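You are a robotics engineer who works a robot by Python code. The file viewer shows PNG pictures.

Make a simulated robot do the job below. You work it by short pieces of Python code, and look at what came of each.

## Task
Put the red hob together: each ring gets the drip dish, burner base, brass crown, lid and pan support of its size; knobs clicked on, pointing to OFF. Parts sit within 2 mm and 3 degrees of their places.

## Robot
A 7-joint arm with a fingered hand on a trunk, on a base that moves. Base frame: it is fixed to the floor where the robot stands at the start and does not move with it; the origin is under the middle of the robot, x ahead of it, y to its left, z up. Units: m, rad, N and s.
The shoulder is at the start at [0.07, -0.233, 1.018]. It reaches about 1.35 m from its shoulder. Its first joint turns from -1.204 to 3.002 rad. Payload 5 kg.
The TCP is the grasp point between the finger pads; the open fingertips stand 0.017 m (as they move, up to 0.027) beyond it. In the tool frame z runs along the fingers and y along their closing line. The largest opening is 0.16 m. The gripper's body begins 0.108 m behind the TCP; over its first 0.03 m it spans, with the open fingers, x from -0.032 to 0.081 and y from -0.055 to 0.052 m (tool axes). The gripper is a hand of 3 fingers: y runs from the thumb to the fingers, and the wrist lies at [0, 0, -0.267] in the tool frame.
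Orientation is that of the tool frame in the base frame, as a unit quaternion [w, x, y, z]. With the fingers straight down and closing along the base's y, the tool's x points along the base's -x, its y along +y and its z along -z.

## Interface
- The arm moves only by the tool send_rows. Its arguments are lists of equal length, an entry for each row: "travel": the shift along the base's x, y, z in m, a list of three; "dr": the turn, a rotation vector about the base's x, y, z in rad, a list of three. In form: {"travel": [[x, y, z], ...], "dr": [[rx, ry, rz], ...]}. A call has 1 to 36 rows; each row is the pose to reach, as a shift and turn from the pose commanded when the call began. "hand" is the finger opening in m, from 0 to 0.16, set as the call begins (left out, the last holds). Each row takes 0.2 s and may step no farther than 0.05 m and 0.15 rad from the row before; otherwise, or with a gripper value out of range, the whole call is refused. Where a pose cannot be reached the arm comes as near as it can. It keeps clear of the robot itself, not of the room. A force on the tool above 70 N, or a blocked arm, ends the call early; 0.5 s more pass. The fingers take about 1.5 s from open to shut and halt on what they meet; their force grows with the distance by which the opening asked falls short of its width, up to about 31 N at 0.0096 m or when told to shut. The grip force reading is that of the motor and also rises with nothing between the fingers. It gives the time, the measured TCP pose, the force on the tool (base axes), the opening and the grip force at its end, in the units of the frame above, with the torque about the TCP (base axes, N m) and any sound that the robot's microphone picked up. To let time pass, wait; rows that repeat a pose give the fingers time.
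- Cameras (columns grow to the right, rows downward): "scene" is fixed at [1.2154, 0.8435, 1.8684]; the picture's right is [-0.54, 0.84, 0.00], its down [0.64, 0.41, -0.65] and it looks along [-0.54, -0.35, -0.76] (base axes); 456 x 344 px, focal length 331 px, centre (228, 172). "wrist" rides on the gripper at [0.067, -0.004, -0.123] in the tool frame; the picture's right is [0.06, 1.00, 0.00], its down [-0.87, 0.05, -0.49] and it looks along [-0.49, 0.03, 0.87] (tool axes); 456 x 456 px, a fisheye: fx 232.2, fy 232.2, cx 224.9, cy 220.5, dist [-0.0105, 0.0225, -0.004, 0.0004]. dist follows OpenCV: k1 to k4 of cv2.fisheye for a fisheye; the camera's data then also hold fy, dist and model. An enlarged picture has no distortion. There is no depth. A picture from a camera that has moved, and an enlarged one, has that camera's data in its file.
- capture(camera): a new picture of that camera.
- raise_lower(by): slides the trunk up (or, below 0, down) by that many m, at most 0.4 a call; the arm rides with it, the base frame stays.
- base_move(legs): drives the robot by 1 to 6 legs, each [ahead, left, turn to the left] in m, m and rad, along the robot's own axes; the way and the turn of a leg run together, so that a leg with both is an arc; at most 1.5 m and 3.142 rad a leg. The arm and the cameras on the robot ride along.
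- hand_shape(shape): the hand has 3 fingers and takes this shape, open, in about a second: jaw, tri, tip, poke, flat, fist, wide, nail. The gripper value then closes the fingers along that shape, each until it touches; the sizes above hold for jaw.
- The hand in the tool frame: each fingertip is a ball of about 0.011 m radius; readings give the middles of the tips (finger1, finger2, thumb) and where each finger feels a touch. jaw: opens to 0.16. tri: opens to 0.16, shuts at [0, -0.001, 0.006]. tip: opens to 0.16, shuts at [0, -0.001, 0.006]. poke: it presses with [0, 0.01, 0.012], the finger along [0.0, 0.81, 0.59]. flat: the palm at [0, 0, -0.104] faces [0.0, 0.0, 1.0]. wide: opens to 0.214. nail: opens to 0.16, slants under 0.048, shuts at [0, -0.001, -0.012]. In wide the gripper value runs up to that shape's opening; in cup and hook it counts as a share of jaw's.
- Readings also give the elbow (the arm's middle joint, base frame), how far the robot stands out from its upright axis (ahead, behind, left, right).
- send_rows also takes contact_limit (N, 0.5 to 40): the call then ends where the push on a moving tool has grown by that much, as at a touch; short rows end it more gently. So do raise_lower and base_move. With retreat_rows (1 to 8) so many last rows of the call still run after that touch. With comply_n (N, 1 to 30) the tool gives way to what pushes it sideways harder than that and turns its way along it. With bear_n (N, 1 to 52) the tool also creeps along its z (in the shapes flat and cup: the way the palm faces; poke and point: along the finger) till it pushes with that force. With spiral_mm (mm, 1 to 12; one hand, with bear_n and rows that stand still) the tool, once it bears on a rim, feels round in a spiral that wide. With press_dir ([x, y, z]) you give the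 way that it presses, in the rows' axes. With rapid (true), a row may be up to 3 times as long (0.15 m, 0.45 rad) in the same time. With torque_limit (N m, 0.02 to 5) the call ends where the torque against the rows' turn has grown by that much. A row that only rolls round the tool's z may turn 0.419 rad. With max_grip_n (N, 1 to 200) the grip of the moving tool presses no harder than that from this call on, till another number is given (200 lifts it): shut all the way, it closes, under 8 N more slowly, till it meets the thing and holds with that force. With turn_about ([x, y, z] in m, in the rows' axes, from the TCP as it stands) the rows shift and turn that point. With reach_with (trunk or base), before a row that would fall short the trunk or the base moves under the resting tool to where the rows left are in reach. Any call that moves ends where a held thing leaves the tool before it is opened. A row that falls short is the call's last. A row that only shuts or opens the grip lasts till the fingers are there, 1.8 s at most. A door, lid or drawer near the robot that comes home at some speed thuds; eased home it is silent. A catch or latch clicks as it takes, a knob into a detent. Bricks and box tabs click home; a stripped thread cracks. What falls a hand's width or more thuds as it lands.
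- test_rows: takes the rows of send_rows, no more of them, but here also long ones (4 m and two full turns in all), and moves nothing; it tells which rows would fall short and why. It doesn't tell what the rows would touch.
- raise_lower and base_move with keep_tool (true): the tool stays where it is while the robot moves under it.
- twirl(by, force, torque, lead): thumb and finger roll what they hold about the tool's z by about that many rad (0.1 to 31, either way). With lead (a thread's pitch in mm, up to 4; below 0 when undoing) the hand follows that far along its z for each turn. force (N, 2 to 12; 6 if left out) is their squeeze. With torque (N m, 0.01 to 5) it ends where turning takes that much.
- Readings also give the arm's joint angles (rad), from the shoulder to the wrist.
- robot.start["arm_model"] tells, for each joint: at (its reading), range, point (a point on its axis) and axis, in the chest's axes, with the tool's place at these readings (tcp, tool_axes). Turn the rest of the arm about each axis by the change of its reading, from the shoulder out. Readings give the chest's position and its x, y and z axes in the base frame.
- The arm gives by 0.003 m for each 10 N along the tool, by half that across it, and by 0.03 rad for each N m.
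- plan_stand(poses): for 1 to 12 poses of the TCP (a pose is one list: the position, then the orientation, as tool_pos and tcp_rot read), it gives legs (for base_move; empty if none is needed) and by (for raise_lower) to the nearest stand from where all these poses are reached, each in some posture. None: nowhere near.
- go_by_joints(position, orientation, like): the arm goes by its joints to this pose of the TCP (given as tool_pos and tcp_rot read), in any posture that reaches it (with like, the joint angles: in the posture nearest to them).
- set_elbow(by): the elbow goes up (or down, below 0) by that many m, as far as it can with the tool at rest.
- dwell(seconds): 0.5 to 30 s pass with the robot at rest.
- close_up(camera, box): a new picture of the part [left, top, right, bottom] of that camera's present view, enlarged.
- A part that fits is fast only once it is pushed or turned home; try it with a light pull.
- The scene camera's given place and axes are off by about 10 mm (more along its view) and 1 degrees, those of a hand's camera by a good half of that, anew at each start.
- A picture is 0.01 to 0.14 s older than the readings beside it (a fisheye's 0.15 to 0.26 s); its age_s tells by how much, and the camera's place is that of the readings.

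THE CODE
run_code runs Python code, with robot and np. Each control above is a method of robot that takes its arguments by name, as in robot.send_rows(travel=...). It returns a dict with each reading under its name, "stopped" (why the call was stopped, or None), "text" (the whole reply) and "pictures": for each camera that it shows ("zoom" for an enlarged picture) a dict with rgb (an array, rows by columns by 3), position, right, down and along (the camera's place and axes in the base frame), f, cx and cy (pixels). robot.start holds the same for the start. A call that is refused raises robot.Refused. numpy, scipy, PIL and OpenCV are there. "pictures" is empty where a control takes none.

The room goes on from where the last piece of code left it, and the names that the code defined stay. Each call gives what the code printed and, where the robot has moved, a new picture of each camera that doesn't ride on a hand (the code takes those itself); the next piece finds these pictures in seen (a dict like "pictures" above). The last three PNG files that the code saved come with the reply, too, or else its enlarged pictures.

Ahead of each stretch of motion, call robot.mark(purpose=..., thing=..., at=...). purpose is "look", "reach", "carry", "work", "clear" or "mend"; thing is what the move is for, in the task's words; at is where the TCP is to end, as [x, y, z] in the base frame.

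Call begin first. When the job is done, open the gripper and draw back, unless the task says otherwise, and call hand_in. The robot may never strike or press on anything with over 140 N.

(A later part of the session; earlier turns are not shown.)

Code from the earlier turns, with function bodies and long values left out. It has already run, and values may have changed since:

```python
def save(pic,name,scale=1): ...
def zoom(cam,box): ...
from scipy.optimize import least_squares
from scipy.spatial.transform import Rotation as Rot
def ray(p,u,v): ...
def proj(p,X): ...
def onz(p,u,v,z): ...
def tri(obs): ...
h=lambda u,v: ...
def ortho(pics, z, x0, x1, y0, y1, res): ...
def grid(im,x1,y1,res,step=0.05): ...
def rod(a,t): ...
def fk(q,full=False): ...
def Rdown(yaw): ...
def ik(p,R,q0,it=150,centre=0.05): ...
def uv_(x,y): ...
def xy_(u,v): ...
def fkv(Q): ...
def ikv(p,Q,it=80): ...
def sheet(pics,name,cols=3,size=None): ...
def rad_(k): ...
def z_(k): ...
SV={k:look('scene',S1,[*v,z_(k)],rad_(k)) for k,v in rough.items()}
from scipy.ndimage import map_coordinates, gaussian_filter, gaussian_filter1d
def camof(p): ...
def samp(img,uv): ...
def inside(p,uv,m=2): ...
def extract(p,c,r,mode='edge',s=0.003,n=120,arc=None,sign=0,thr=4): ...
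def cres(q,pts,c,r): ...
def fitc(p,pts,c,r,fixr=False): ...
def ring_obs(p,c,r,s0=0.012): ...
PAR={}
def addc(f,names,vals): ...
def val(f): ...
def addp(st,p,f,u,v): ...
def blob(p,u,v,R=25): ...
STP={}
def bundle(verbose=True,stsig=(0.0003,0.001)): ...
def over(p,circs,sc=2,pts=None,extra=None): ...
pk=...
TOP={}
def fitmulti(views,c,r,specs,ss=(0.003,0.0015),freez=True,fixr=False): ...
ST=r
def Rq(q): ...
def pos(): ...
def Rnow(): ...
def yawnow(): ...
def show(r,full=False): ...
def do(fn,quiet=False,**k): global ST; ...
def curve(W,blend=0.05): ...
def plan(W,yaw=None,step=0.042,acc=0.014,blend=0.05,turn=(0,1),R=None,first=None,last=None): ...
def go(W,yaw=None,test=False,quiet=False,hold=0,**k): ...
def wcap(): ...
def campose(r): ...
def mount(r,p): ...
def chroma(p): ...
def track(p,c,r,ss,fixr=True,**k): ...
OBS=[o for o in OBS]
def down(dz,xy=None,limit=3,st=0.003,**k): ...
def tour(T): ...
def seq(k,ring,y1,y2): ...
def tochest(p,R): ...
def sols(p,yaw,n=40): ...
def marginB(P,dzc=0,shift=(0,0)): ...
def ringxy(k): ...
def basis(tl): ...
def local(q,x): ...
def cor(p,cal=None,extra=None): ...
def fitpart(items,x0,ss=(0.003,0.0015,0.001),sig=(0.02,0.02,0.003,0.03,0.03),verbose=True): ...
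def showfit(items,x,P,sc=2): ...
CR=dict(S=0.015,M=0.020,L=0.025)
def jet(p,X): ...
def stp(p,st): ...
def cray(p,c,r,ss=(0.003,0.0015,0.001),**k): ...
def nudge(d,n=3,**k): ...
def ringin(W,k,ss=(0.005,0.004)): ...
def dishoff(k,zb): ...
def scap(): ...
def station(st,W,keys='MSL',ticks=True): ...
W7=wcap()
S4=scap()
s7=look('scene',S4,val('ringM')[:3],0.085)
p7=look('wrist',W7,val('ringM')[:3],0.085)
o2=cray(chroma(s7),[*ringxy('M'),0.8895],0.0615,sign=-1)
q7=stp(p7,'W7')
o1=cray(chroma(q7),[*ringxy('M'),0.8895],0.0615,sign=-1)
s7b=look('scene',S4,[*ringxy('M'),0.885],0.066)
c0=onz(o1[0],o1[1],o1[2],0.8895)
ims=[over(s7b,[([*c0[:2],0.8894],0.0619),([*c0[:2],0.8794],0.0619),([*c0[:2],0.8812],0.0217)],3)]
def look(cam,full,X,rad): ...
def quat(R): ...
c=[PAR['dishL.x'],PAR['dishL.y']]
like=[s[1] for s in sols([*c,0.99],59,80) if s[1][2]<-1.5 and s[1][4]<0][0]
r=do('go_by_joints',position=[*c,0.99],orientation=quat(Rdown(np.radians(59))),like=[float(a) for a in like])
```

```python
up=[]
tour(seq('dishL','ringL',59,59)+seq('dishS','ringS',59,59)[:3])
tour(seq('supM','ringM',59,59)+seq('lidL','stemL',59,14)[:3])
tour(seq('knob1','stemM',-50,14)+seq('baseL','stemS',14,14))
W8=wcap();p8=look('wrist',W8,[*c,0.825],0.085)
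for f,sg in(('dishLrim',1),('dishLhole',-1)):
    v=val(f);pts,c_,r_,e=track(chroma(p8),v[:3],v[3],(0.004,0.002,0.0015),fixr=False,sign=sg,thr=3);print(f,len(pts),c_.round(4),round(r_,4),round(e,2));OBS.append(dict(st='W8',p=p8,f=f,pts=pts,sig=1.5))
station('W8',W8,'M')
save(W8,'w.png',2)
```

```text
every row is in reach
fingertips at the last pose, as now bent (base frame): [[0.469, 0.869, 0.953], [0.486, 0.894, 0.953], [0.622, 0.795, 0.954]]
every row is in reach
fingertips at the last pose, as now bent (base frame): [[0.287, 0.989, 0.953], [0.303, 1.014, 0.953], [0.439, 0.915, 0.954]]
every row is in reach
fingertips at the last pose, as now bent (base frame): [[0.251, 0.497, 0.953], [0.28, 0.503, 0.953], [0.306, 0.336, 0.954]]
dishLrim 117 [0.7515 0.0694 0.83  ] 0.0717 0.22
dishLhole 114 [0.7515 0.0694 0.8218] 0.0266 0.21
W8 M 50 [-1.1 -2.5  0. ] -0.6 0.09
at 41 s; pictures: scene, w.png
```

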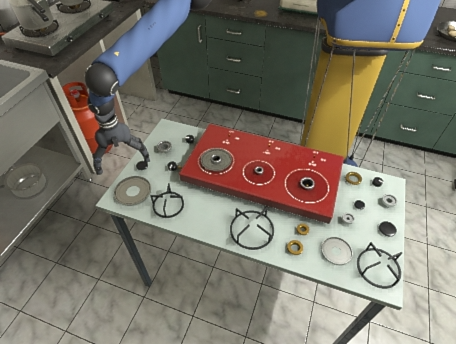

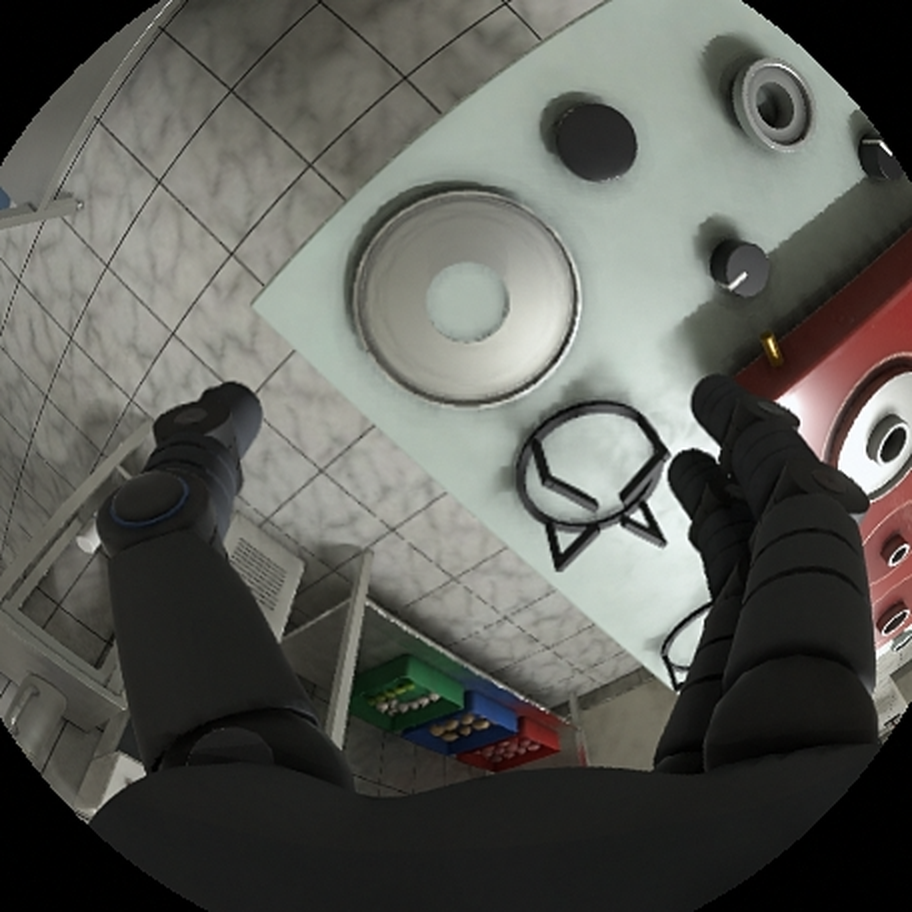

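```python
c=[0.7522,0.0697]
r=go([[*c,0.857]],yaw=59,hand=0.16,step=0.03,acc=0.01,last=0.005)
```

```text
t: 43.2; tool_pos: [0.7529, 0.0691, 0.8563]; force: [0.5, 0.3, 0.5]; torque: [0.03, 0.02, 0.0]; gripper_width: 0.1594; finger_force: 0.0; fingertips: [[0.0144, 0.0904, 0.0058], [-0.0153, 0.0897, 0.0057], [0.0005, -0.092, 0.0039]]; joint angles: [1.3, 0.822, -2.175, 0.321, -1.049, 0.66, -0.813]; joints allow a turn about the tool's z of: [3.84, -2.443] | yaw 59.08 lean [-8.9 -0.5]
at 43 s; pictures: scene
```

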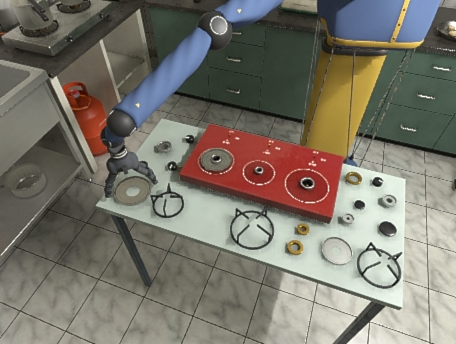

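```python
def dishat(k,c):
    W=wcap();p=look('wrist',W,[*c,0.825],PAR['dish'+k+'.R']+0.012);o=[]
    for f,sg in(('dish'+k+'rim',1),('dish'+k+'hole',-1)):
        v=val(f);pts,c_,r_,e=track(chroma(p),[*c,v[2]],v[3],(0.005,0.002,0.0015),fixr=False,sign=sg,thr=3);print(f,len(pts),c_.round(4),round(r_,4),round(e,2));o.append(c_[:2])
    save(W,'w.png',2);q=cor(W);print('cam in tool',mount(ST,W)[0].round(4),'tcp',pos())
    return np.mean(o,0)
cd=dishat('L',c)
```

```text
dishLrim 113 [0.7533 0.0694 0.83  ] 0.0714 0.24
dishLhole 108 [0.7532 0.0695 0.8218] 0.0264 0.23
cam in tool [ 0.0664 -0.004  -0.1208] tcp [0.7529 0.0691 0.8563]
at 43 s; pictures: w.png
```

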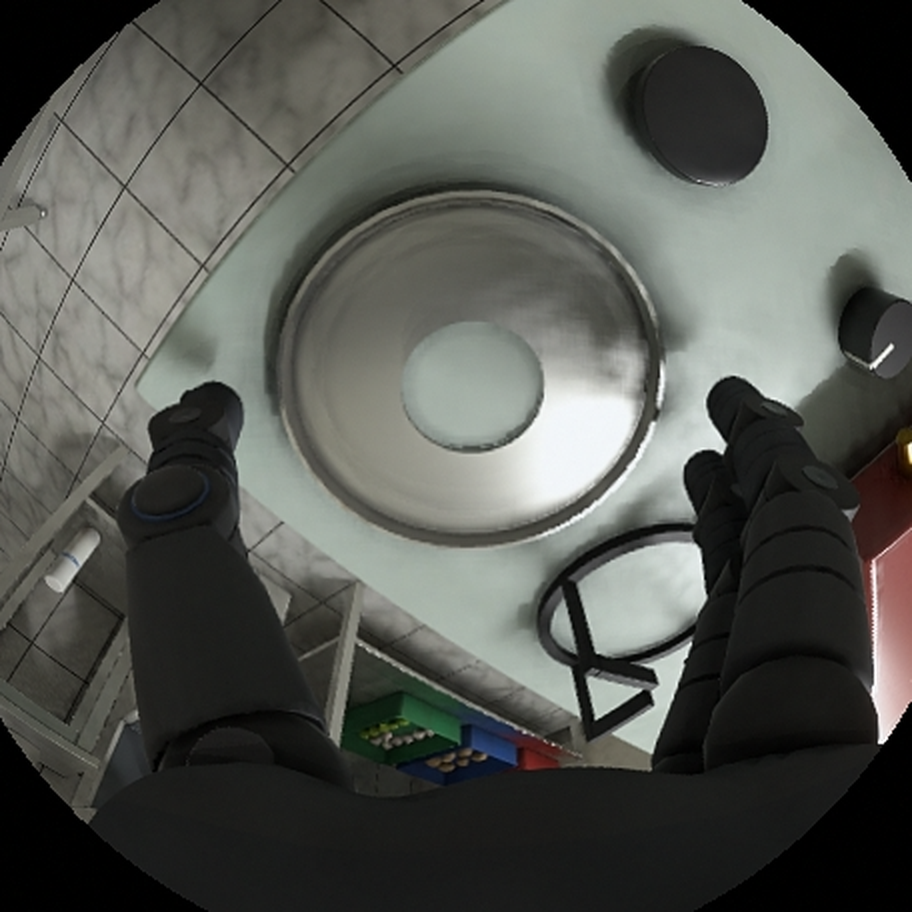

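```python
def ytool():return Rnow()[:2,1]
r=down(0.024,cd+0.001*ytool(),limit=3,st=0.005)
zg=pos()[2]
assert zg<0.841
r=do('send_rows',travel=[[0,0,0.0005]]*2,dr=[[0,0,0]]*2,hand=0.125,max_grip_n=15)
```

```text
t: 45.0; tool_pos: [0.7521, 0.0702, 0.8365]; force: [-0.2, -0.3, 1.1]; torque: [-0.06, -0.08, -0.04]; gripper_width: 0.1595; finger_force: 0.0; fingertips: [[0.0144, 0.0904, 0.0058], [-0.0149, 0.0911, 0.0058], [0.0005, -0.092, 0.0039]]; touch: [-, -, [-0.0001, -0.092, 0.016]]; joint angles: [1.295, 0.82, -2.248, 0.349, -0.965, 0.702, -0.726]; joints allow a turn about the tool's z of: [3.665, -2.618]; stopped in row 5: the force on the tool changed by as much as was asked; the commanded pose now lies on the row's line, as far along as the tool got | yaw 59.08 lean [-7.2  0.5]
t: 46.0; tool_pos: [0.7529, 0.0703, 0.8386]; force: [-0.5, 0.0, 2.3]; torque: [0.05, 0.0, -0.02]; gripper_width: 0.1371; finger_force: 15.1; fingertips: [[0.0156, 0.0765, 0.007], [-0.0142, 0.0759, 0.0073], [0.0006, -0.0819, 0.0063]]; touch: [[0.0146, 0.0684, 0.007], [-0.0138, 0.0705, 0.0093], [0.0025, -0.0744, 0.0067]]; joint angles: [1.297, 0.82, -2.25, 0.351, -0.965, 0.705, -0.726]; joints allow a turn about the tool's z of: [3.665, -2.618] | yaw 59.23 lean [-7.2  0.5]
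at 46 s; pictures: scene
```

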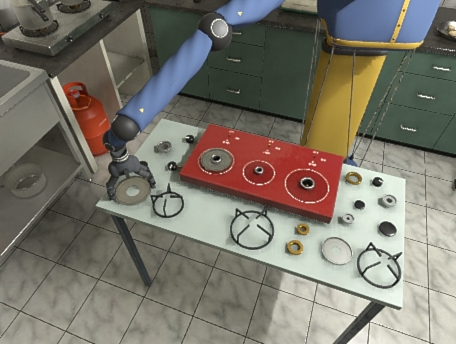

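```python
zg=0.838;p=pos();off=-0.0015*ytool()
t=ringxy('L')-off-np.array([0.0008,0.0008])
robot.mark(purpose='carry',thing='large drip dish',at=[*t,0.898])
r=go([[p[0],p[1],0.965],[*t,0.965],[*t,0.921]],yaw=59,blend=[0.045,0.035],first=0.006,last=0.004,step=0.042,acc=0.012)
```

```text
t: 51.9; tool_pos: [0.3853, 0.6402, 0.921]; force: [-0.3, 0.4, -0.4]; torque: [0.01, -0.03, -0.04]; gripper_width: 0.1347; finger_force: 14.9; fingertips: [[0.0147, 0.0764, 0.0072], [-0.0147, 0.0753, 0.0068], [0.0006, -0.0819, 0.0063]]; touch: [[0.0147, 0.0676, 0.0078], [-0.0134, 0.0666, 0.0072], [0.0019, -0.0732, 0.0054]]; joint angles: [1.531, 0.763, -1.951, 1.857, -1.189, -0.148, 0.522]; joints allow a turn about the tool's z of: [2.443, -3.665] | yaw 58.98 lean [ 2.  -3.5]
at 52 s; pictures: scene
```

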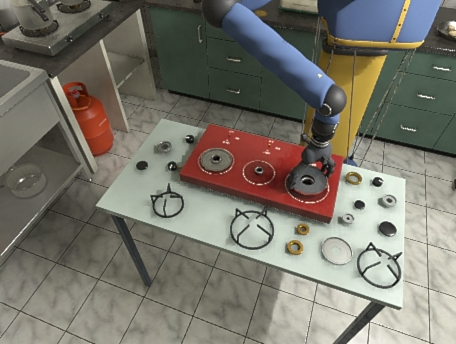

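```python
d=dishoff('L',pos()[2]-0.018);print(d)
```

```text
ring [0.389  0.6469 0.8794] 34 0.97 jet [0.3917 0.6423 0.8801]
rim [0.3875 0.6426 0.913 ] 0.0706 80 1.01 hole [0.3871 0.6437 0.9048] 0.0262 24 0.8
[ 0.00460885 -0.00145627]
at 52 s; pictures: a.png
```

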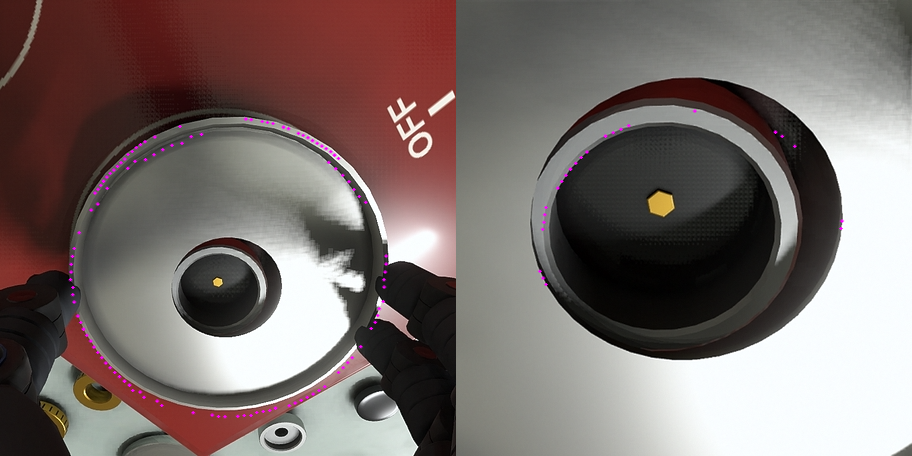

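```python
def coarse(p,c,r,span=0.008,st=0.0005,**k):
    """best circle centre on a grid, by mean radial gradient"""
    q=cor(p);a=np.linspace(0,2*np.pi,72,endpoint=False);E=np.c_[np.cos(a),np.sin(a),np.zeros(72)]
    g=gaussian_filter(p['rgb'].astype(float).mean(2),1.5);ds=np.arange(-span,span+1e-9,st)
    C=np.array([[c[0]+x,c[1]+y,c[2]] for x in ds for y in ds])
    D=samp(g,proj(q,C[:,None]+E*(r+0.0006)))-samp(g,proj(q,C[:,None]+E*(r-0.0006)))
    sg=k.get('sign',0);D=np.abs(D) if sg==0 else sg*D
    sc=np.clip(D,-k.get('cap',40),k.get('cap',40)).mean(1);return C[sc.argmax()]
def dishoff(k,zb):
    W=wcap();ph=look('wrist',W,[*ringxy(k),zb],CR[k]+0.014)
    rh=PAR['dish'+k+'.r']
    c1=coarse(ph,[*pos()[:2],zb+0.0018],rh-0.0002,sign=1)
    p2,c2,r2,e2=track(ph,c1,rh,(0.0012,0.0007),fixr=False,sign=1)
    j=onz(cor(ph),*jet(ph,np.r_[ringxy(k),PAR['jet.z']]),PAR['jet.z'])
    print('jet',j.round(4),'model',ringxy(k).round(4),'hole',c2.round(4),round(r2,4),len(p2),round(e2,2),'hole in tool',(Rnow().T@(c2-pos())).round(4))
    sheet([over(ph,[([*j[:2],0.8942],CR[k]+0.0009),([*j[:2],0.8942],CR[k]-0.004)],2,p2)],'a.png',1)
    return j[:2]-c2[:2]
d=dishoff('L',pos()[2]-0.018);print(d)
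```

```text
jet [0.3917 0.6422 0.8801] model [0.3884 0.6414] hole [0.3857 0.6385 0.9048] 0.0264 118 0.16 hole in tool [ 0.0012 -0.0011  0.0162]
[0.00603549 0.00363961]
at 52 s; pictures: a.png
```

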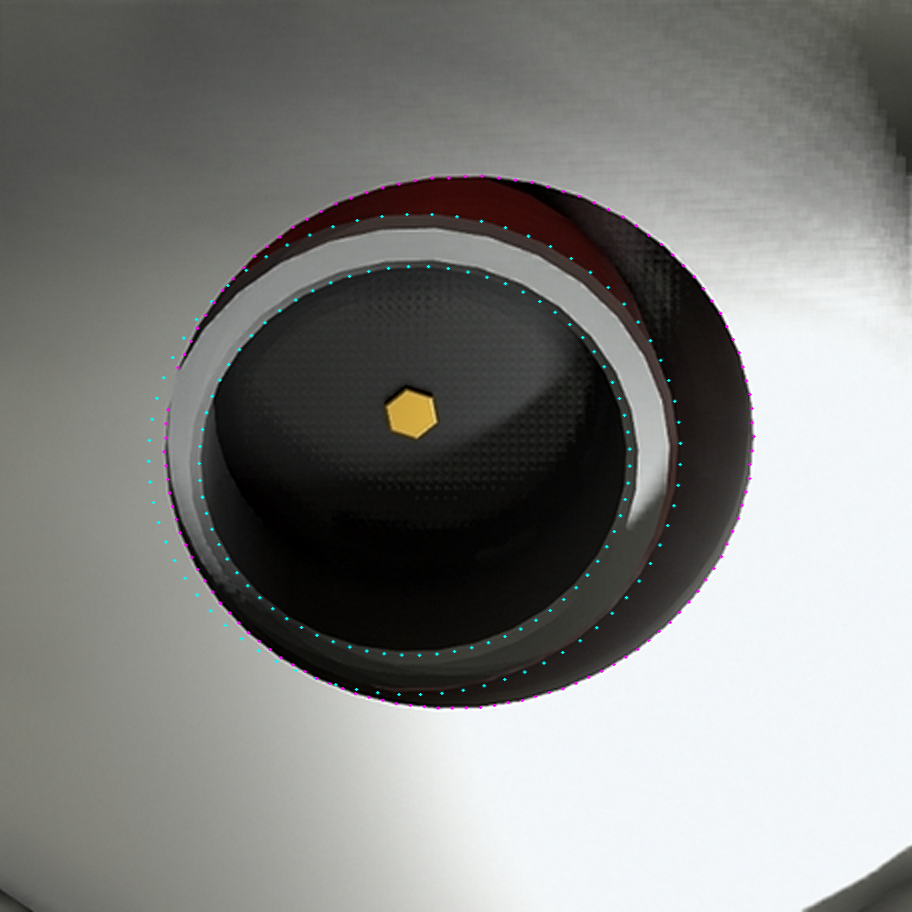

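```python
r=nudge([d[0],d[1],-0.004])
```

```text
t: 52.8; tool_pos: [0.3918, 0.6443, 0.9147]; force: [-0.2, 0.4, 0.3]; torque: [0.01, -0.01, 0.02]; gripper_width: 0.1347; finger_force: 14.4; fingertips: [[0.0147, 0.0764, 0.0072], [-0.0147, 0.0753, 0.0068], [0.0006, -0.0819, 0.0063]]; touch: [[0.0145, 0.0677, 0.0072], [-0.0135, 0.0666, 0.0075], [0.0016, -0.0733, 0.005]]; joint angles: [1.525, 0.754, -1.951, 1.834, -1.185, -0.145, 0.51]; joints allow a turn about the tool's z of: [2.443, -3.665] | yaw 58.98 lean [ 2.  -3.5]
at 53 s; pictures: scene
```

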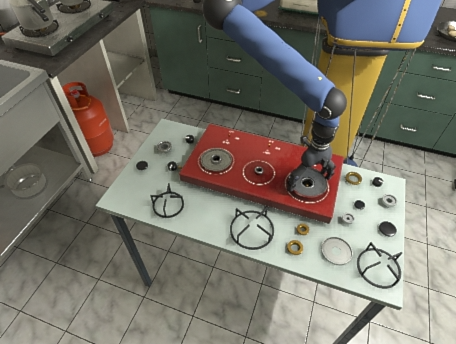

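```python
d=dishoff('L',pos()[2]-0.018);print(d)
if np.linalg.norm(d)<0.002:
    r=down(pos()[2]-0.894,pos()[:2]+d,limit=4,st=0.004)
```

```text
jet [0.3919 0.6422 0.8801] model [0.3884 0.6414] hole [0.3928 0.643  0.8985] 0.0268 116 0.16 hole in tool [ 0.0006 -0.0014  0.0162]
[-0.00090982 -0.00083703]
t: 54.7; tool_pos: [0.3899, 0.6456, 0.8988]; force: [-0.6, 0.3, -0.9]; torque: [0.0, 0.01, 0.03]; gripper_width: 0.1349; finger_force: 15.1; fingertips: [[0.0147, 0.0764, 0.0072], [-0.0147, 0.0753, 0.0068], [0.0006, -0.0819, 0.0063]]; touch: [[0.0148, 0.0685, 0.0074], [-0.0139, 0.067, 0.0079], [0.0027, -0.0741, 0.0055]]; joint angles: [1.499, 0.749, -1.953, 1.82, -1.168, -0.161, 0.499]; joints allow a turn about the tool's z of: [2.443, -3.665]; stopped in row 6: the force on the tool changed by as much as was asked; the commanded pose now lies on the row's line, as far along as the tool got | yaw 58.98 lean [1.7 1. ]
at 55 s; pictures: scene, a.png
```

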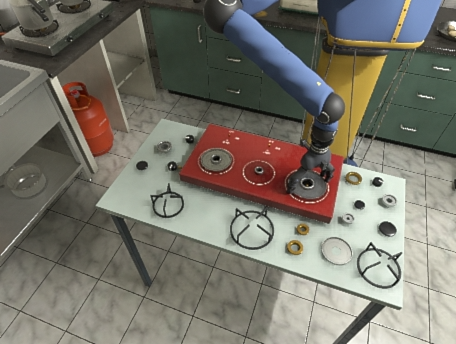

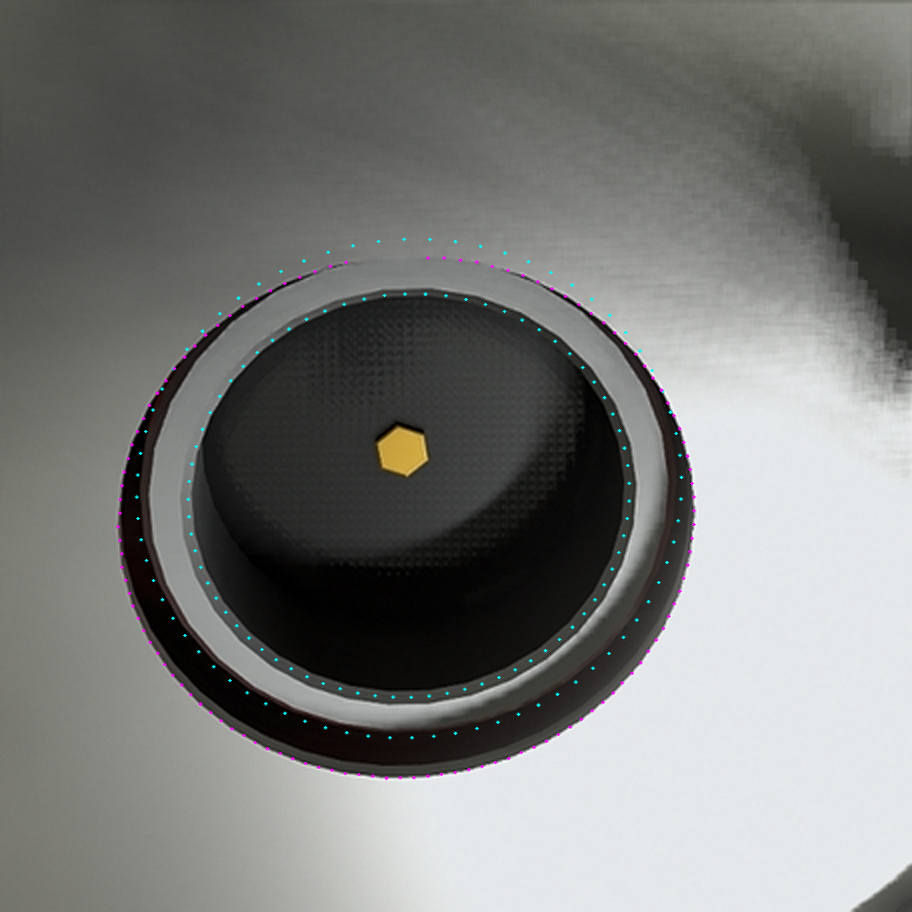

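```python
def release(hand,thing,up=0.03):
    p=pos();robot.mark(purpose='clear',thing=thing,at=[p[0],p[1],p[2]+up])
    zs=[0,0,0.1*up,0.45*up,up]
    return do('send_rows',quiet=True,travel=[[0,0,z] for z in zs],dr=[[0,0,0]]*len(zs),hand=hand)
r=release(0.16,'large drip dish')
c=np.array([PAR['dishS.x'],PAR['dishS.y']])+[0.002,0.001];p=pos()
robot.mark(purpose='reach',thing='small drip dish',at=[*c,0.837])
r=go([[p[0],p[1],0.95],[*c,0.95],[*c,0.858]],yaw=75,hand=0.128,blend=[0.02,0.04],last=0.005,turn=(0.05,0.7))
```

```text
t: 59.5; tool_pos: [0.5524, 0.8419, 0.8587]; force: [-0.6, -0.3, -0.8]; torque: [-0.01, -0.05, 0.0]; gripper_width: 0.1263; finger_force: 0.0; fingertips: [[0.0148, 0.0742, 0.0062], [-0.0153, 0.0746, 0.0069], [-0.0004, -0.0743, 0.0044]]; joint angles: [1.459, 0.318, -1.981, 1.059, -1.129, 0.11, -0.044]; joints allow a turn about the tool's z of: [3.316, -3.316] | yaw 75.21 lean [ 0.9 -4.4]
at 59 s; pictures: scene
```

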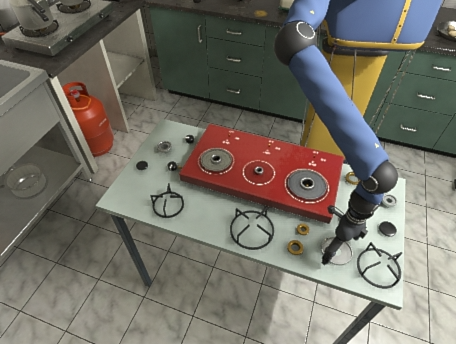

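```python
cd=dishat('S',c)
S5=scap();s=look('scene',S5,[*ringxy('L'),0.885],0.095)
o=cray(chroma(s),[*ringxy('L'),0.890],0.0719,sign=-1);print(ringxy('L'));save(s,'a.png',2)
```

```text
dishSrim 114 [0.5517 0.8392 0.83  ] 0.0508 0.15
dishShole 115 [0.5517 0.8393 0.8218] 0.0164 0.12
cam in tool [ 0.0676 -0.0046 -0.1218] tcp [0.5524 0.8419 0.8587]
    85 [0.3882 0.6414 0.89  ] 0.0725 0.42
[0.38844587 0.64138842]
at 59 s; pictures: w.png, a.png
```

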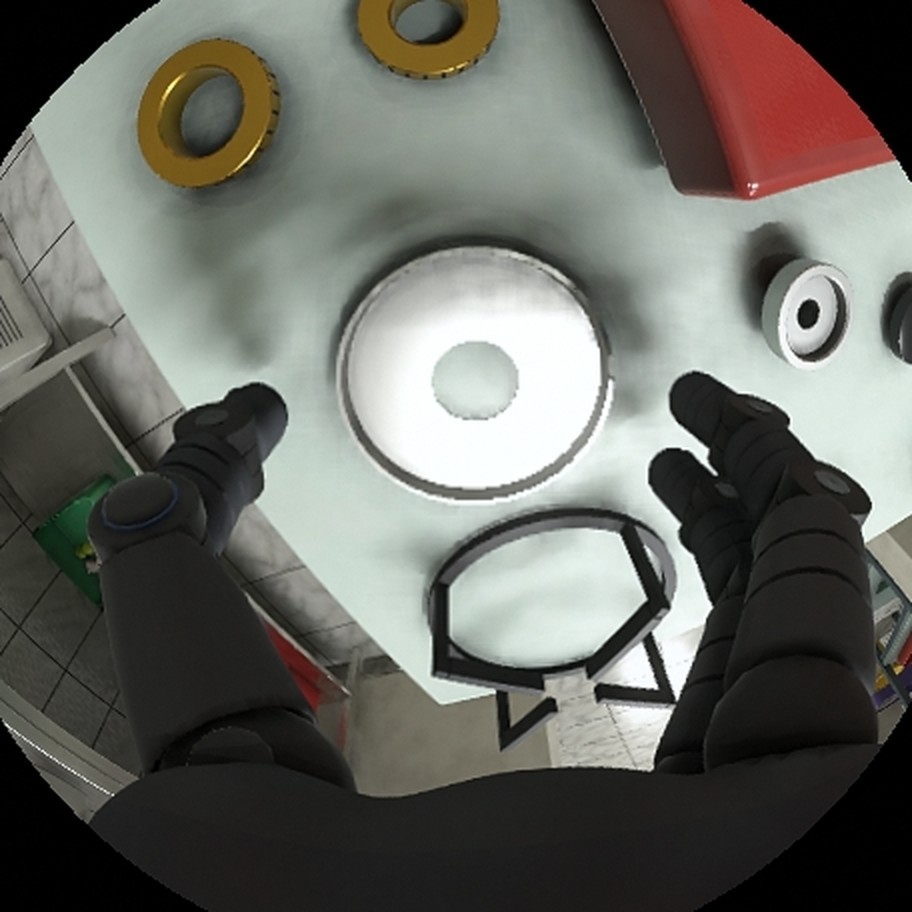

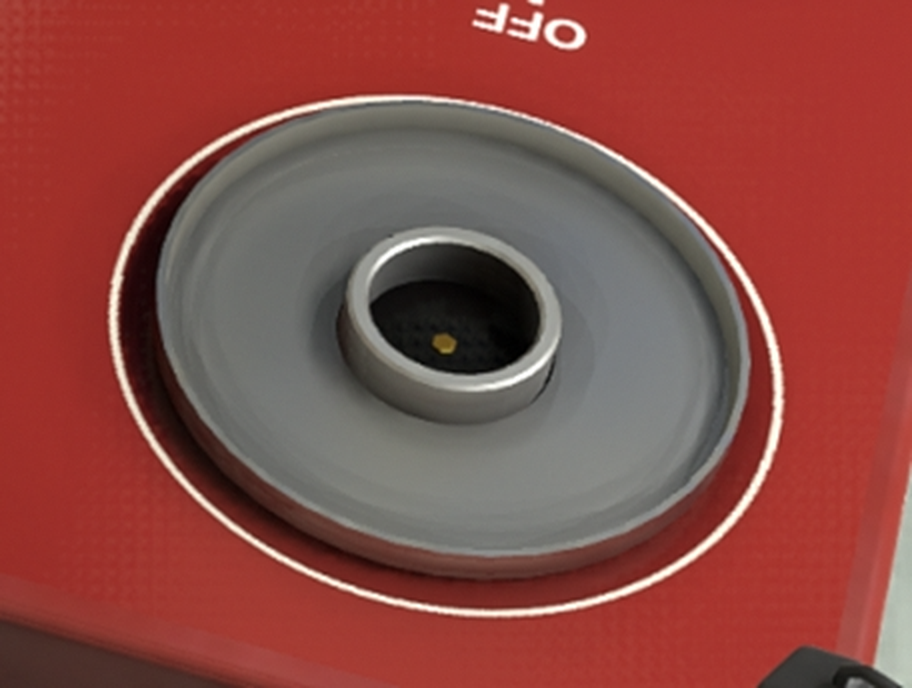

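```python
r=down(0.026,cd+0.001*ytool(),limit=3,st=0.005)
assert pos()[2]<0.841
r=do('send_rows',travel=[[0,0,0.0005]]*2,dr=[[0,0,0]]*2,hand=0.085,max_grip_n=15)
zg=pos()[2];p=pos()
assert 0.09<r['gripper_width']<0.105
t=ringxy('S')+0.0015*ytool()+[0.002,0.001]
robot.mark(purpose='carry',thing='small drip dish',at=[*t,0.898])
r=go([[p[0],p[1],0.96],[*t,0.96],[*t,0.921]],yaw=59,blend=[0.04,0.035],first=0.006,last=0.004,step=0.042,acc=0.012,turn=(0.15,0.85))
```

```text
t: 61.3; tool_pos: [0.5519, 0.8379, 0.8372]; force: [0.1, 0.2, 0.0]; torque: [0.0, -0.01, 0.05]; gripper_width: 0.1263; finger_force: 0.0; fingertips: [[0.0144, 0.0748, 0.0062], [-0.0153, 0.0746, 0.0069], [-0.0004, -0.0743, 0.0044]]; joint angles: [1.435, 0.314, -1.983, 1.044, -1.11, 0.099, -0.052]; joints allow a turn about the tool's z of: [3.316, -3.316]; stopped in row 6: the force on the tool changed by as much as was asked; the commanded pose now lies on the row's line, as far along as the tool got | yaw 75.21 lean [ 1.2 -1.6]
t: 62.8; tool_pos: [0.5498, 0.8387, 0.8397]; force: [0.4, 0.4, 2.9]; torque: [-0.05, -0.13, -0.02]; gripper_width: 0.0913; finger_force: 15.0; fingertips: [[0.0151, 0.0532, 0.0062], [-0.0152, 0.0544, 0.0061], [-0.0005, -0.0626, 0.0054]]; touch: [[0.0119, 0.0469, 0.0071], [-0.0123, 0.0471, 0.0069], [0.0002, -0.0541, 0.0076]]; joint angles: [1.436, 0.314, -1.983, 1.047, -1.112, 0.094, -0.049]; joints allow a turn about the tool's z of: [3.316, -3.316] | yaw 75.21 lean [ 6.8 -2.3]
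t: 65.4; tool_pos: [0.4926, 0.647, 0.9581]; force: [-1.0, 0.1, -0.3]; torque: [-0.1, -0.05, 0.0]; gripper_width: 0.0846; finger_force: 0.0; fingertips: [[0.0145, 0.0522, 0.0063], [-0.0152, 0.0522, 0.0059], [-0.0003, -0.0545, 0.0054]]; joint angles: [1.58, 0.744, -1.909, 1.639, -1.239, -0.017, 0.246]; joints allow a turn about the tool's z of: [2.793, -3.316]; stopped in row 11: the held thing left the tool; the commanded pose is now the measured one | yaw 64.27 lean [-3.4 -2.1]
at 66 s; pictures: scene
```

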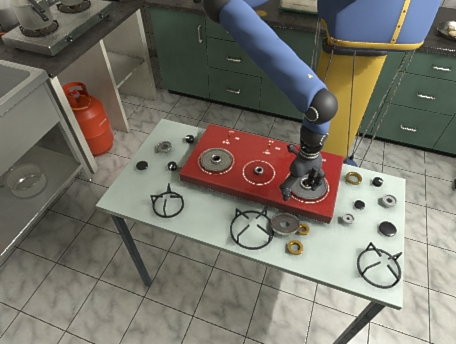

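```python
d=dishoff('S',pos()[2]-0.018);print(d)
```

```text
Traceback (most recent call last):
  File "code54", line 2, in <module>
    d=dishoff('S',pos()[2]-0.018);print(d)
  File "code48", line 11, in dishoff
    W=wcap();ph=look('wrist',W,[*ringxy(k),zb],CR[k]+0.014)
                ~~~~^^^^^^^^^^^^^^^^^^^^^^^^^^^^^^^^^^^^^^^
  File "code41", line 7, in look
    return zoom(cam,[float(b) for b in[max(0,c[0]-s[0]),max(0,c[1]-s[1]),min(W,c[0]+s[0]),min(H,c[1]+s[1])]])
  File "code2", line 3, in zoom
    return robot.close_up(camera=cam,box=box)['pictures']['zoom']
           ~~~~~~~~~~~~~~^^^^^^^^^^^^^^^^^^^^
Refused: -38.40622277741949 is not a number from 0 to 456
at 66 s; pictures: none, as the robot has not moved
```

```python
S6=scap();a=zoom('scene',[250,195,326,252]);save(a,'a.png',2)
W9=wcap();save(W9,'w.png',2)
b=look('wrist',W9,[0.57,0.65,0.83],0.1);save(b,'b.png',2)
print(ST['text'])
```

```text
t: 65.4
tool_pos: [0.4926, 0.647, 0.9581]
tcp_rot: [-0.002, -0.532, 0.847, 0.0]
force: [-1.0, 0.1, -0.3]
torque: [-0.1, -0.05, 0.0]
gripper_width: 0.0846
finger_force: 0.0
shape: jaw
fingertips: [[0.0145, 0.0522, 0.0063], [-0.0152, 0.0522, 0.0059], [-0.0003, -0.0545, 0.0054]]
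joint angles: [1.58, 0.744, -1.909, 1.639, -1.239, -0.017, 0.246]
elbow: [0.3694, 0.2595, 1.464]
joints allow a turn about the tool's z of: [2.793, -3.316]
trunk travel left (down, up): [-0.864, 0.076]
robot x, y, heading: [-0.3486, 0.5498, 0.473]
stands out: [0.864, 0.28, 0.28, 0.687]
chest position: [-0.3389, 0.549, 1.4738]
chest axes: [[0.8882, 0.4594, -0.0064], [-0.4594, 0.8882, 0.0028], [0.0069, 0.0005, 1.0]]
stopped in row 11: the held thing left the tool; the commanded pose is now the measured one
at 66 s; pictures: a.png, w.png, b.png
```

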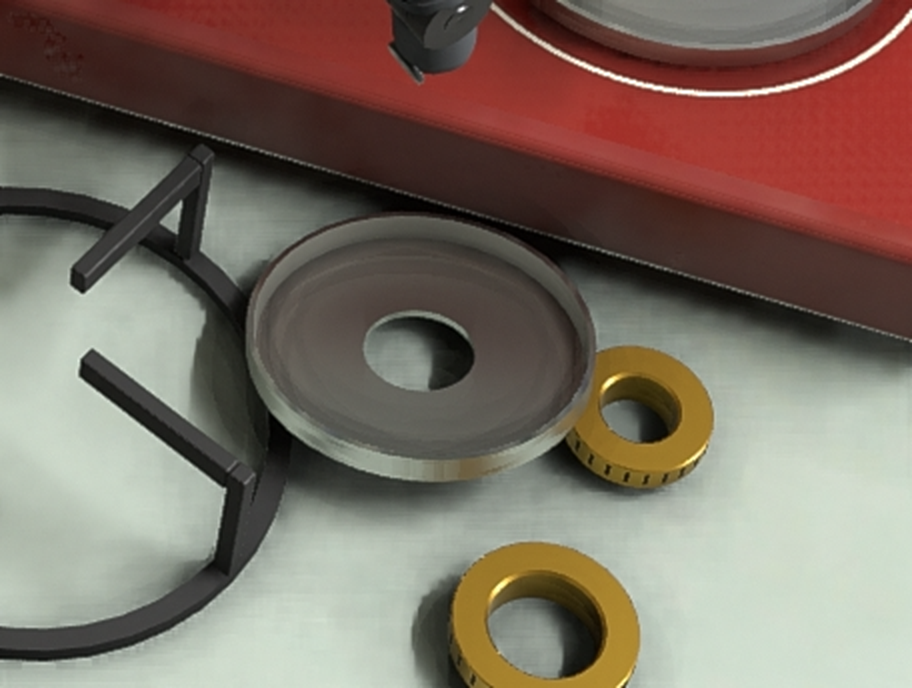

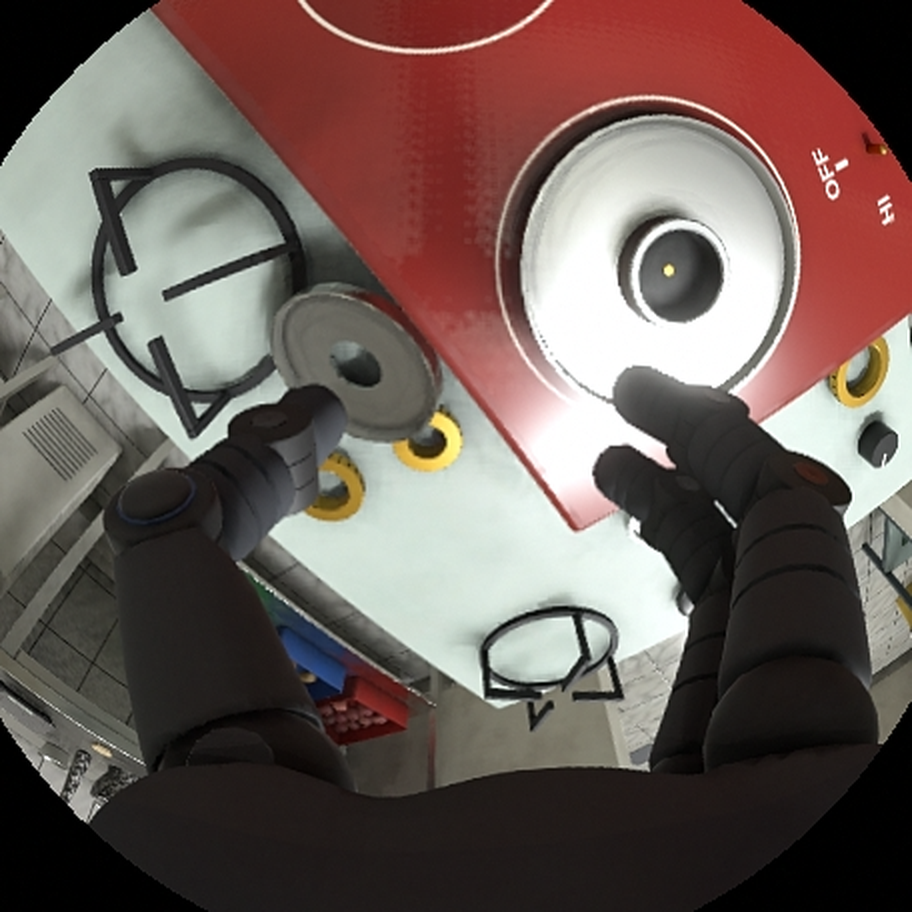

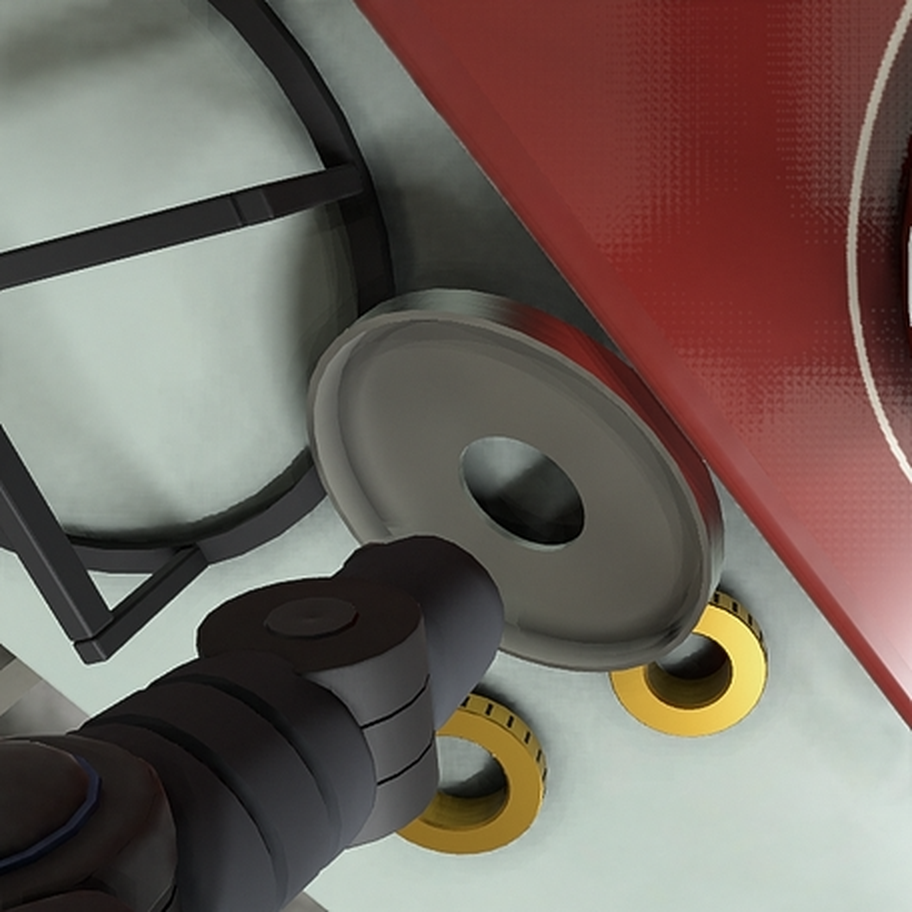

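```python
station('W9',W9,'LS');bundle(False,(0.0009,0.0015));print(STP['W9']*1e3)
qb=stp(b,'W9')
X,e=tri([(cor(a),209.5,175.5),(qb,261,246.5)]);print(X,e)
# rim points picked by eye for a first pose
pa=np.array([[248,335],[300,242],[400,213],[500,232],[594,330],[560,418],[440,457],[330,430]])/2
pb=np.array([[308,410],[350,322],[440,313],[560,365],[660,450],[712,570],[610,671],[340,505]])/2
f=lambda x:np.r_[cres(local(cor(a),x),pa,[0,0,0.01],0.0518),cres(local(qb,x),pb,[0,0,0.01],0.0518),(proj(cor(a),x[:3]+0.0018*basis(x[3:])[2])-[209.5,175.5]),(proj(qb,x[:3]+0.0018*basis(x[3:])[2])-[261,246.5])]
so=least_squares(f,[*X,0.1,0.1],x_scale=[1e-3]*3+[1e-2]*2);xd=so.x;print(xd,np.abs(so.fun).round(1))
it=[(a,0.010,0.0518,{}),(a,0.0018,0.0166,{}),(qb,0.010,0.0518,{}),(qb,0.0018,0.0166,{})]
xd,P=fitpart(it,xd,ss=(0.0012,0.0008))
sheet(showfit(it,xd,P),'a.png',2)
for k in('crownS','crownM'):
    s=look('scene',S6,TOP[k],0.045);print(k,onz(cor(SV[k]),*pk[k][0],0.8333).round(4))
print('crownS now',onz(cor(a),320.5,203,0.8333).round(4),'crownM now',onz(cor(a),273,309,0.8333).round(4))
print('uprights now',onz(cor(a),101.5,76.5,0.8786).round(4),onz(cor(a),119.5,235.5,0.8786).round(4),val('uL2'),val('uL4'))
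```

```text
W9 L 125 [ 1.3 -2.   0. ] -0.2 0.07
W9 S 78 [ 0.8 -1.8  0. ] -0.2 0.11
scene [ -1.4 -10.4  14.2   8.2 -19.3 -16.5] [2.3 1.6 2.2 1.  1.3 1.1]
wrist [-9.3 -0.9 -0.8 -6.9 -1.9 -1.1] [1.3 1.2 0.9 0.9 1.  1.4]
bad: []
[ 0.70067648  0.86870646  0.13250043 -0.22345418  1.25212768 -0.78842077]
[0.56013144 0.64371761 0.83373401] [0.0004 0.0004]
[0.55987663 0.64363899 0.83562703 0.35641363 0.09299045] [ 0.1  8.9 20.4 17.7  2.2 10.7 28.1 21.1  0.4  5.7  2.5  9.9  5.7  3.6  0.8  7.2  1.2  2.6  2.4  2.4]
fit [0.5586 0.6427 0.8372] tilt deg [23.6  6.7] n [63, 61, 82, 99] med [0.82, 0.34, 0.48, 0.43]
crownS [0.541  0.7071 0.8333]
crownM [0.621  0.7161 0.8333]
crownS now [0.5401 0.7071 0.8333] crownM now [0.6191 0.7151 0.8333]
uprights now [0.5629 0.5658 0.8786] [0.6515 0.6279 0.8786] [0.56294419 0.56543133 0.87840398] [0.6519883  0.62951239 0.87840398]
at 66 s; pictures: a.png
```

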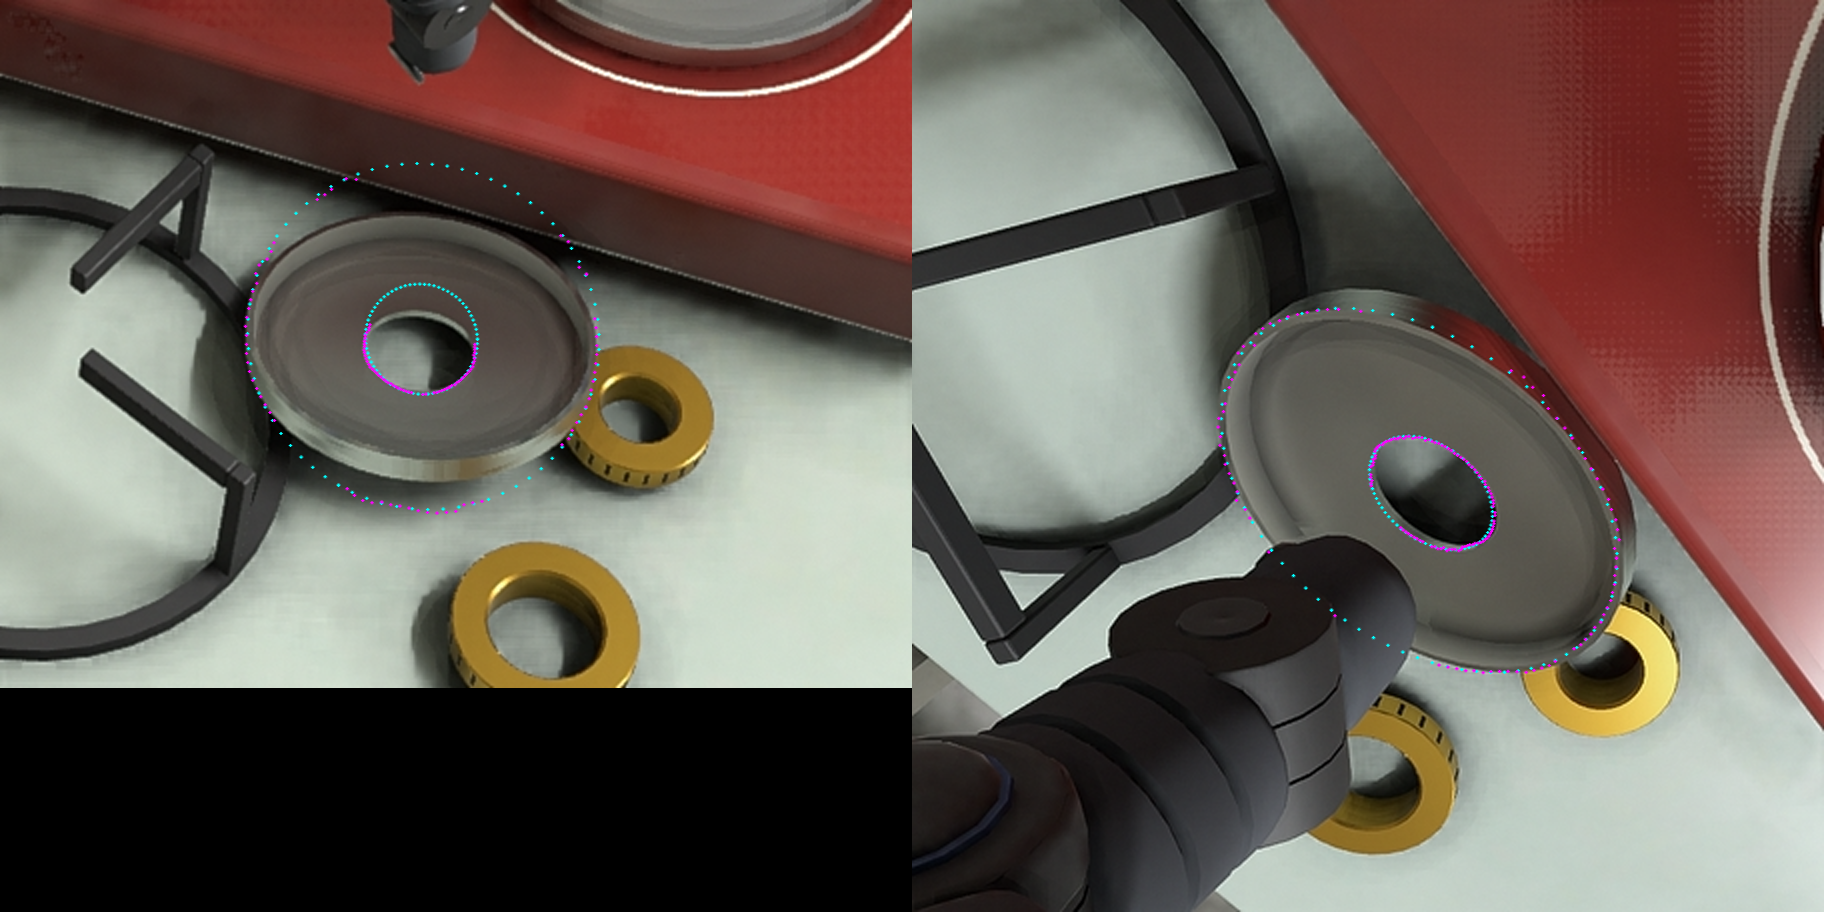

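```python
so=least_squares(f,[*X,-0.2,-0.1],x_scale=[1e-3]*3+[1e-2]*2);xd=so.x;print(xd,np.abs(so.fun).round(1))
xd,P=fitpart(it,xd,ss=(0.0012,0.0008))
sheet(showfit(it,xd,P),'a.png',2)
B=basis(xd[3:]);
for ang in range(0,360,30):
    e=np.array([np.cos(np.radians(ang)),np.sin(np.radians(ang)),0]);print(ang,(xd[:3]+0.052*e@B).round(4))
# hob's back edge (top) and bottom
print([uv_(*onz(cor(a),u/2,v/2,0.8794)[:2]).round(4) for u,v in((130,0),(912,228))])
for u,v in((0,82),(912,340)):print(onz(cor(a),u/2,v/2,0.828).round(4))
for u,v in((355,0),(912,722)):print(onz(qb,u/2,v/2,0.877).round(4))
```

```text
[ 0.56405368  0.64685138  0.83755891  0.05785124 -0.2743681 ] [ 0.5  2.7  4.3  9.4  1.5  1.3 12.4 16.9  0.9  9.5  7.5 25.3 15.1  5.1 11.7 22.   2.6  2.   7.2 11. ]
fit [0.5642 0.6454 0.8362] tilt deg [  0.7 -15.6] n [90, 81, 60, 44] med [0.48, 0.4, 1.67, 0.45]
0 [0.6162 0.6454 0.8355]
30 [0.6093 0.6705 0.8424]
60 [0.5903 0.6889 0.8477]
90 [0.5644 0.6956 0.8498]
120 [0.5383 0.6889 0.8483]
150 [0.5192 0.6705 0.8435]
180 [0.5122 0.6454 0.8368]
210 [0.5191 0.6203 0.8299]
240 [0.538  0.602  0.8247]
270 [0.564  0.5952 0.8225]
300 [0.59  0.602 0.824]
330 [0.6091 0.6203 0.8288]
[array([0.6261, 0.3928]), array([0.6219, 0.6331])]
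[0.5423 0.4846 0.828 ]
[0.4699 0.7647 0.828 ]
[0.53   0.5452 0.877 ]
[0.4867 0.7178 0.877 ]
at 66 s; pictures: a.png
```

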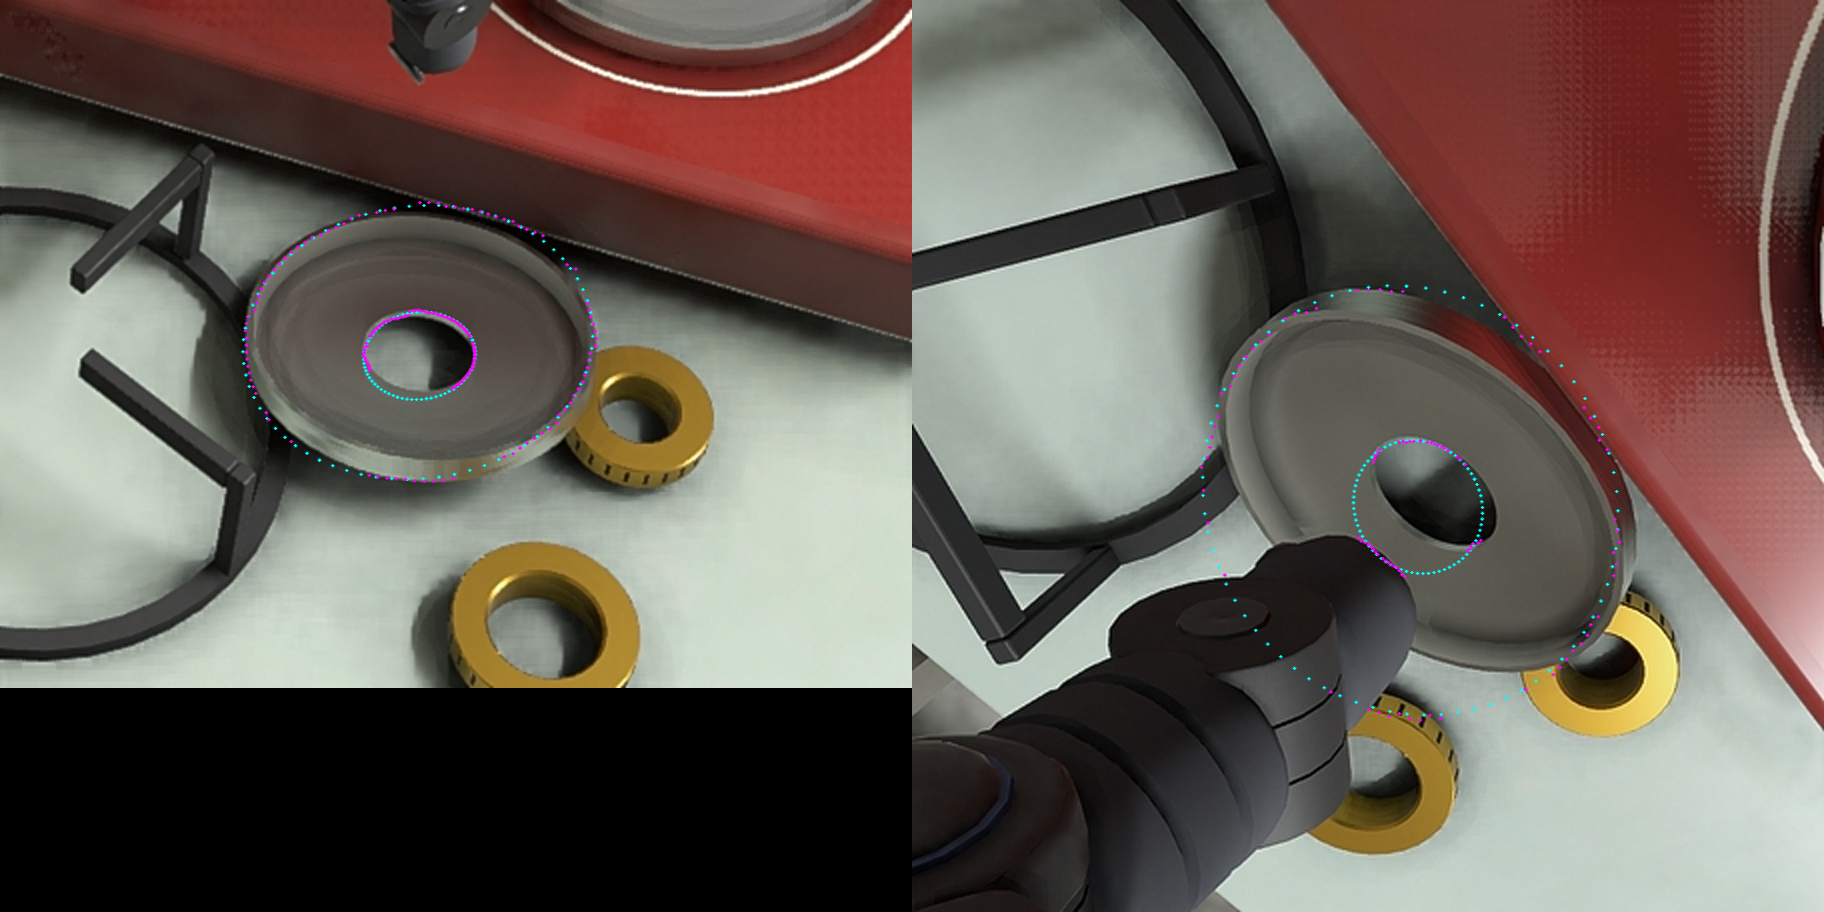

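```python
a1=zoom('scene',[250,195,326,252]);W9=wcap();b=look('wrist',W9,[0.57,0.65,0.83],0.1);a=zoom('scene',[250,195,326,252])
print(np.abs(a1['rgb'].astype(int)-a['rgb']).mean())
sheet([a,b],'a.png',2,912)
```

```text
0.8165544675642595
at 66 s; pictures: a.png
```

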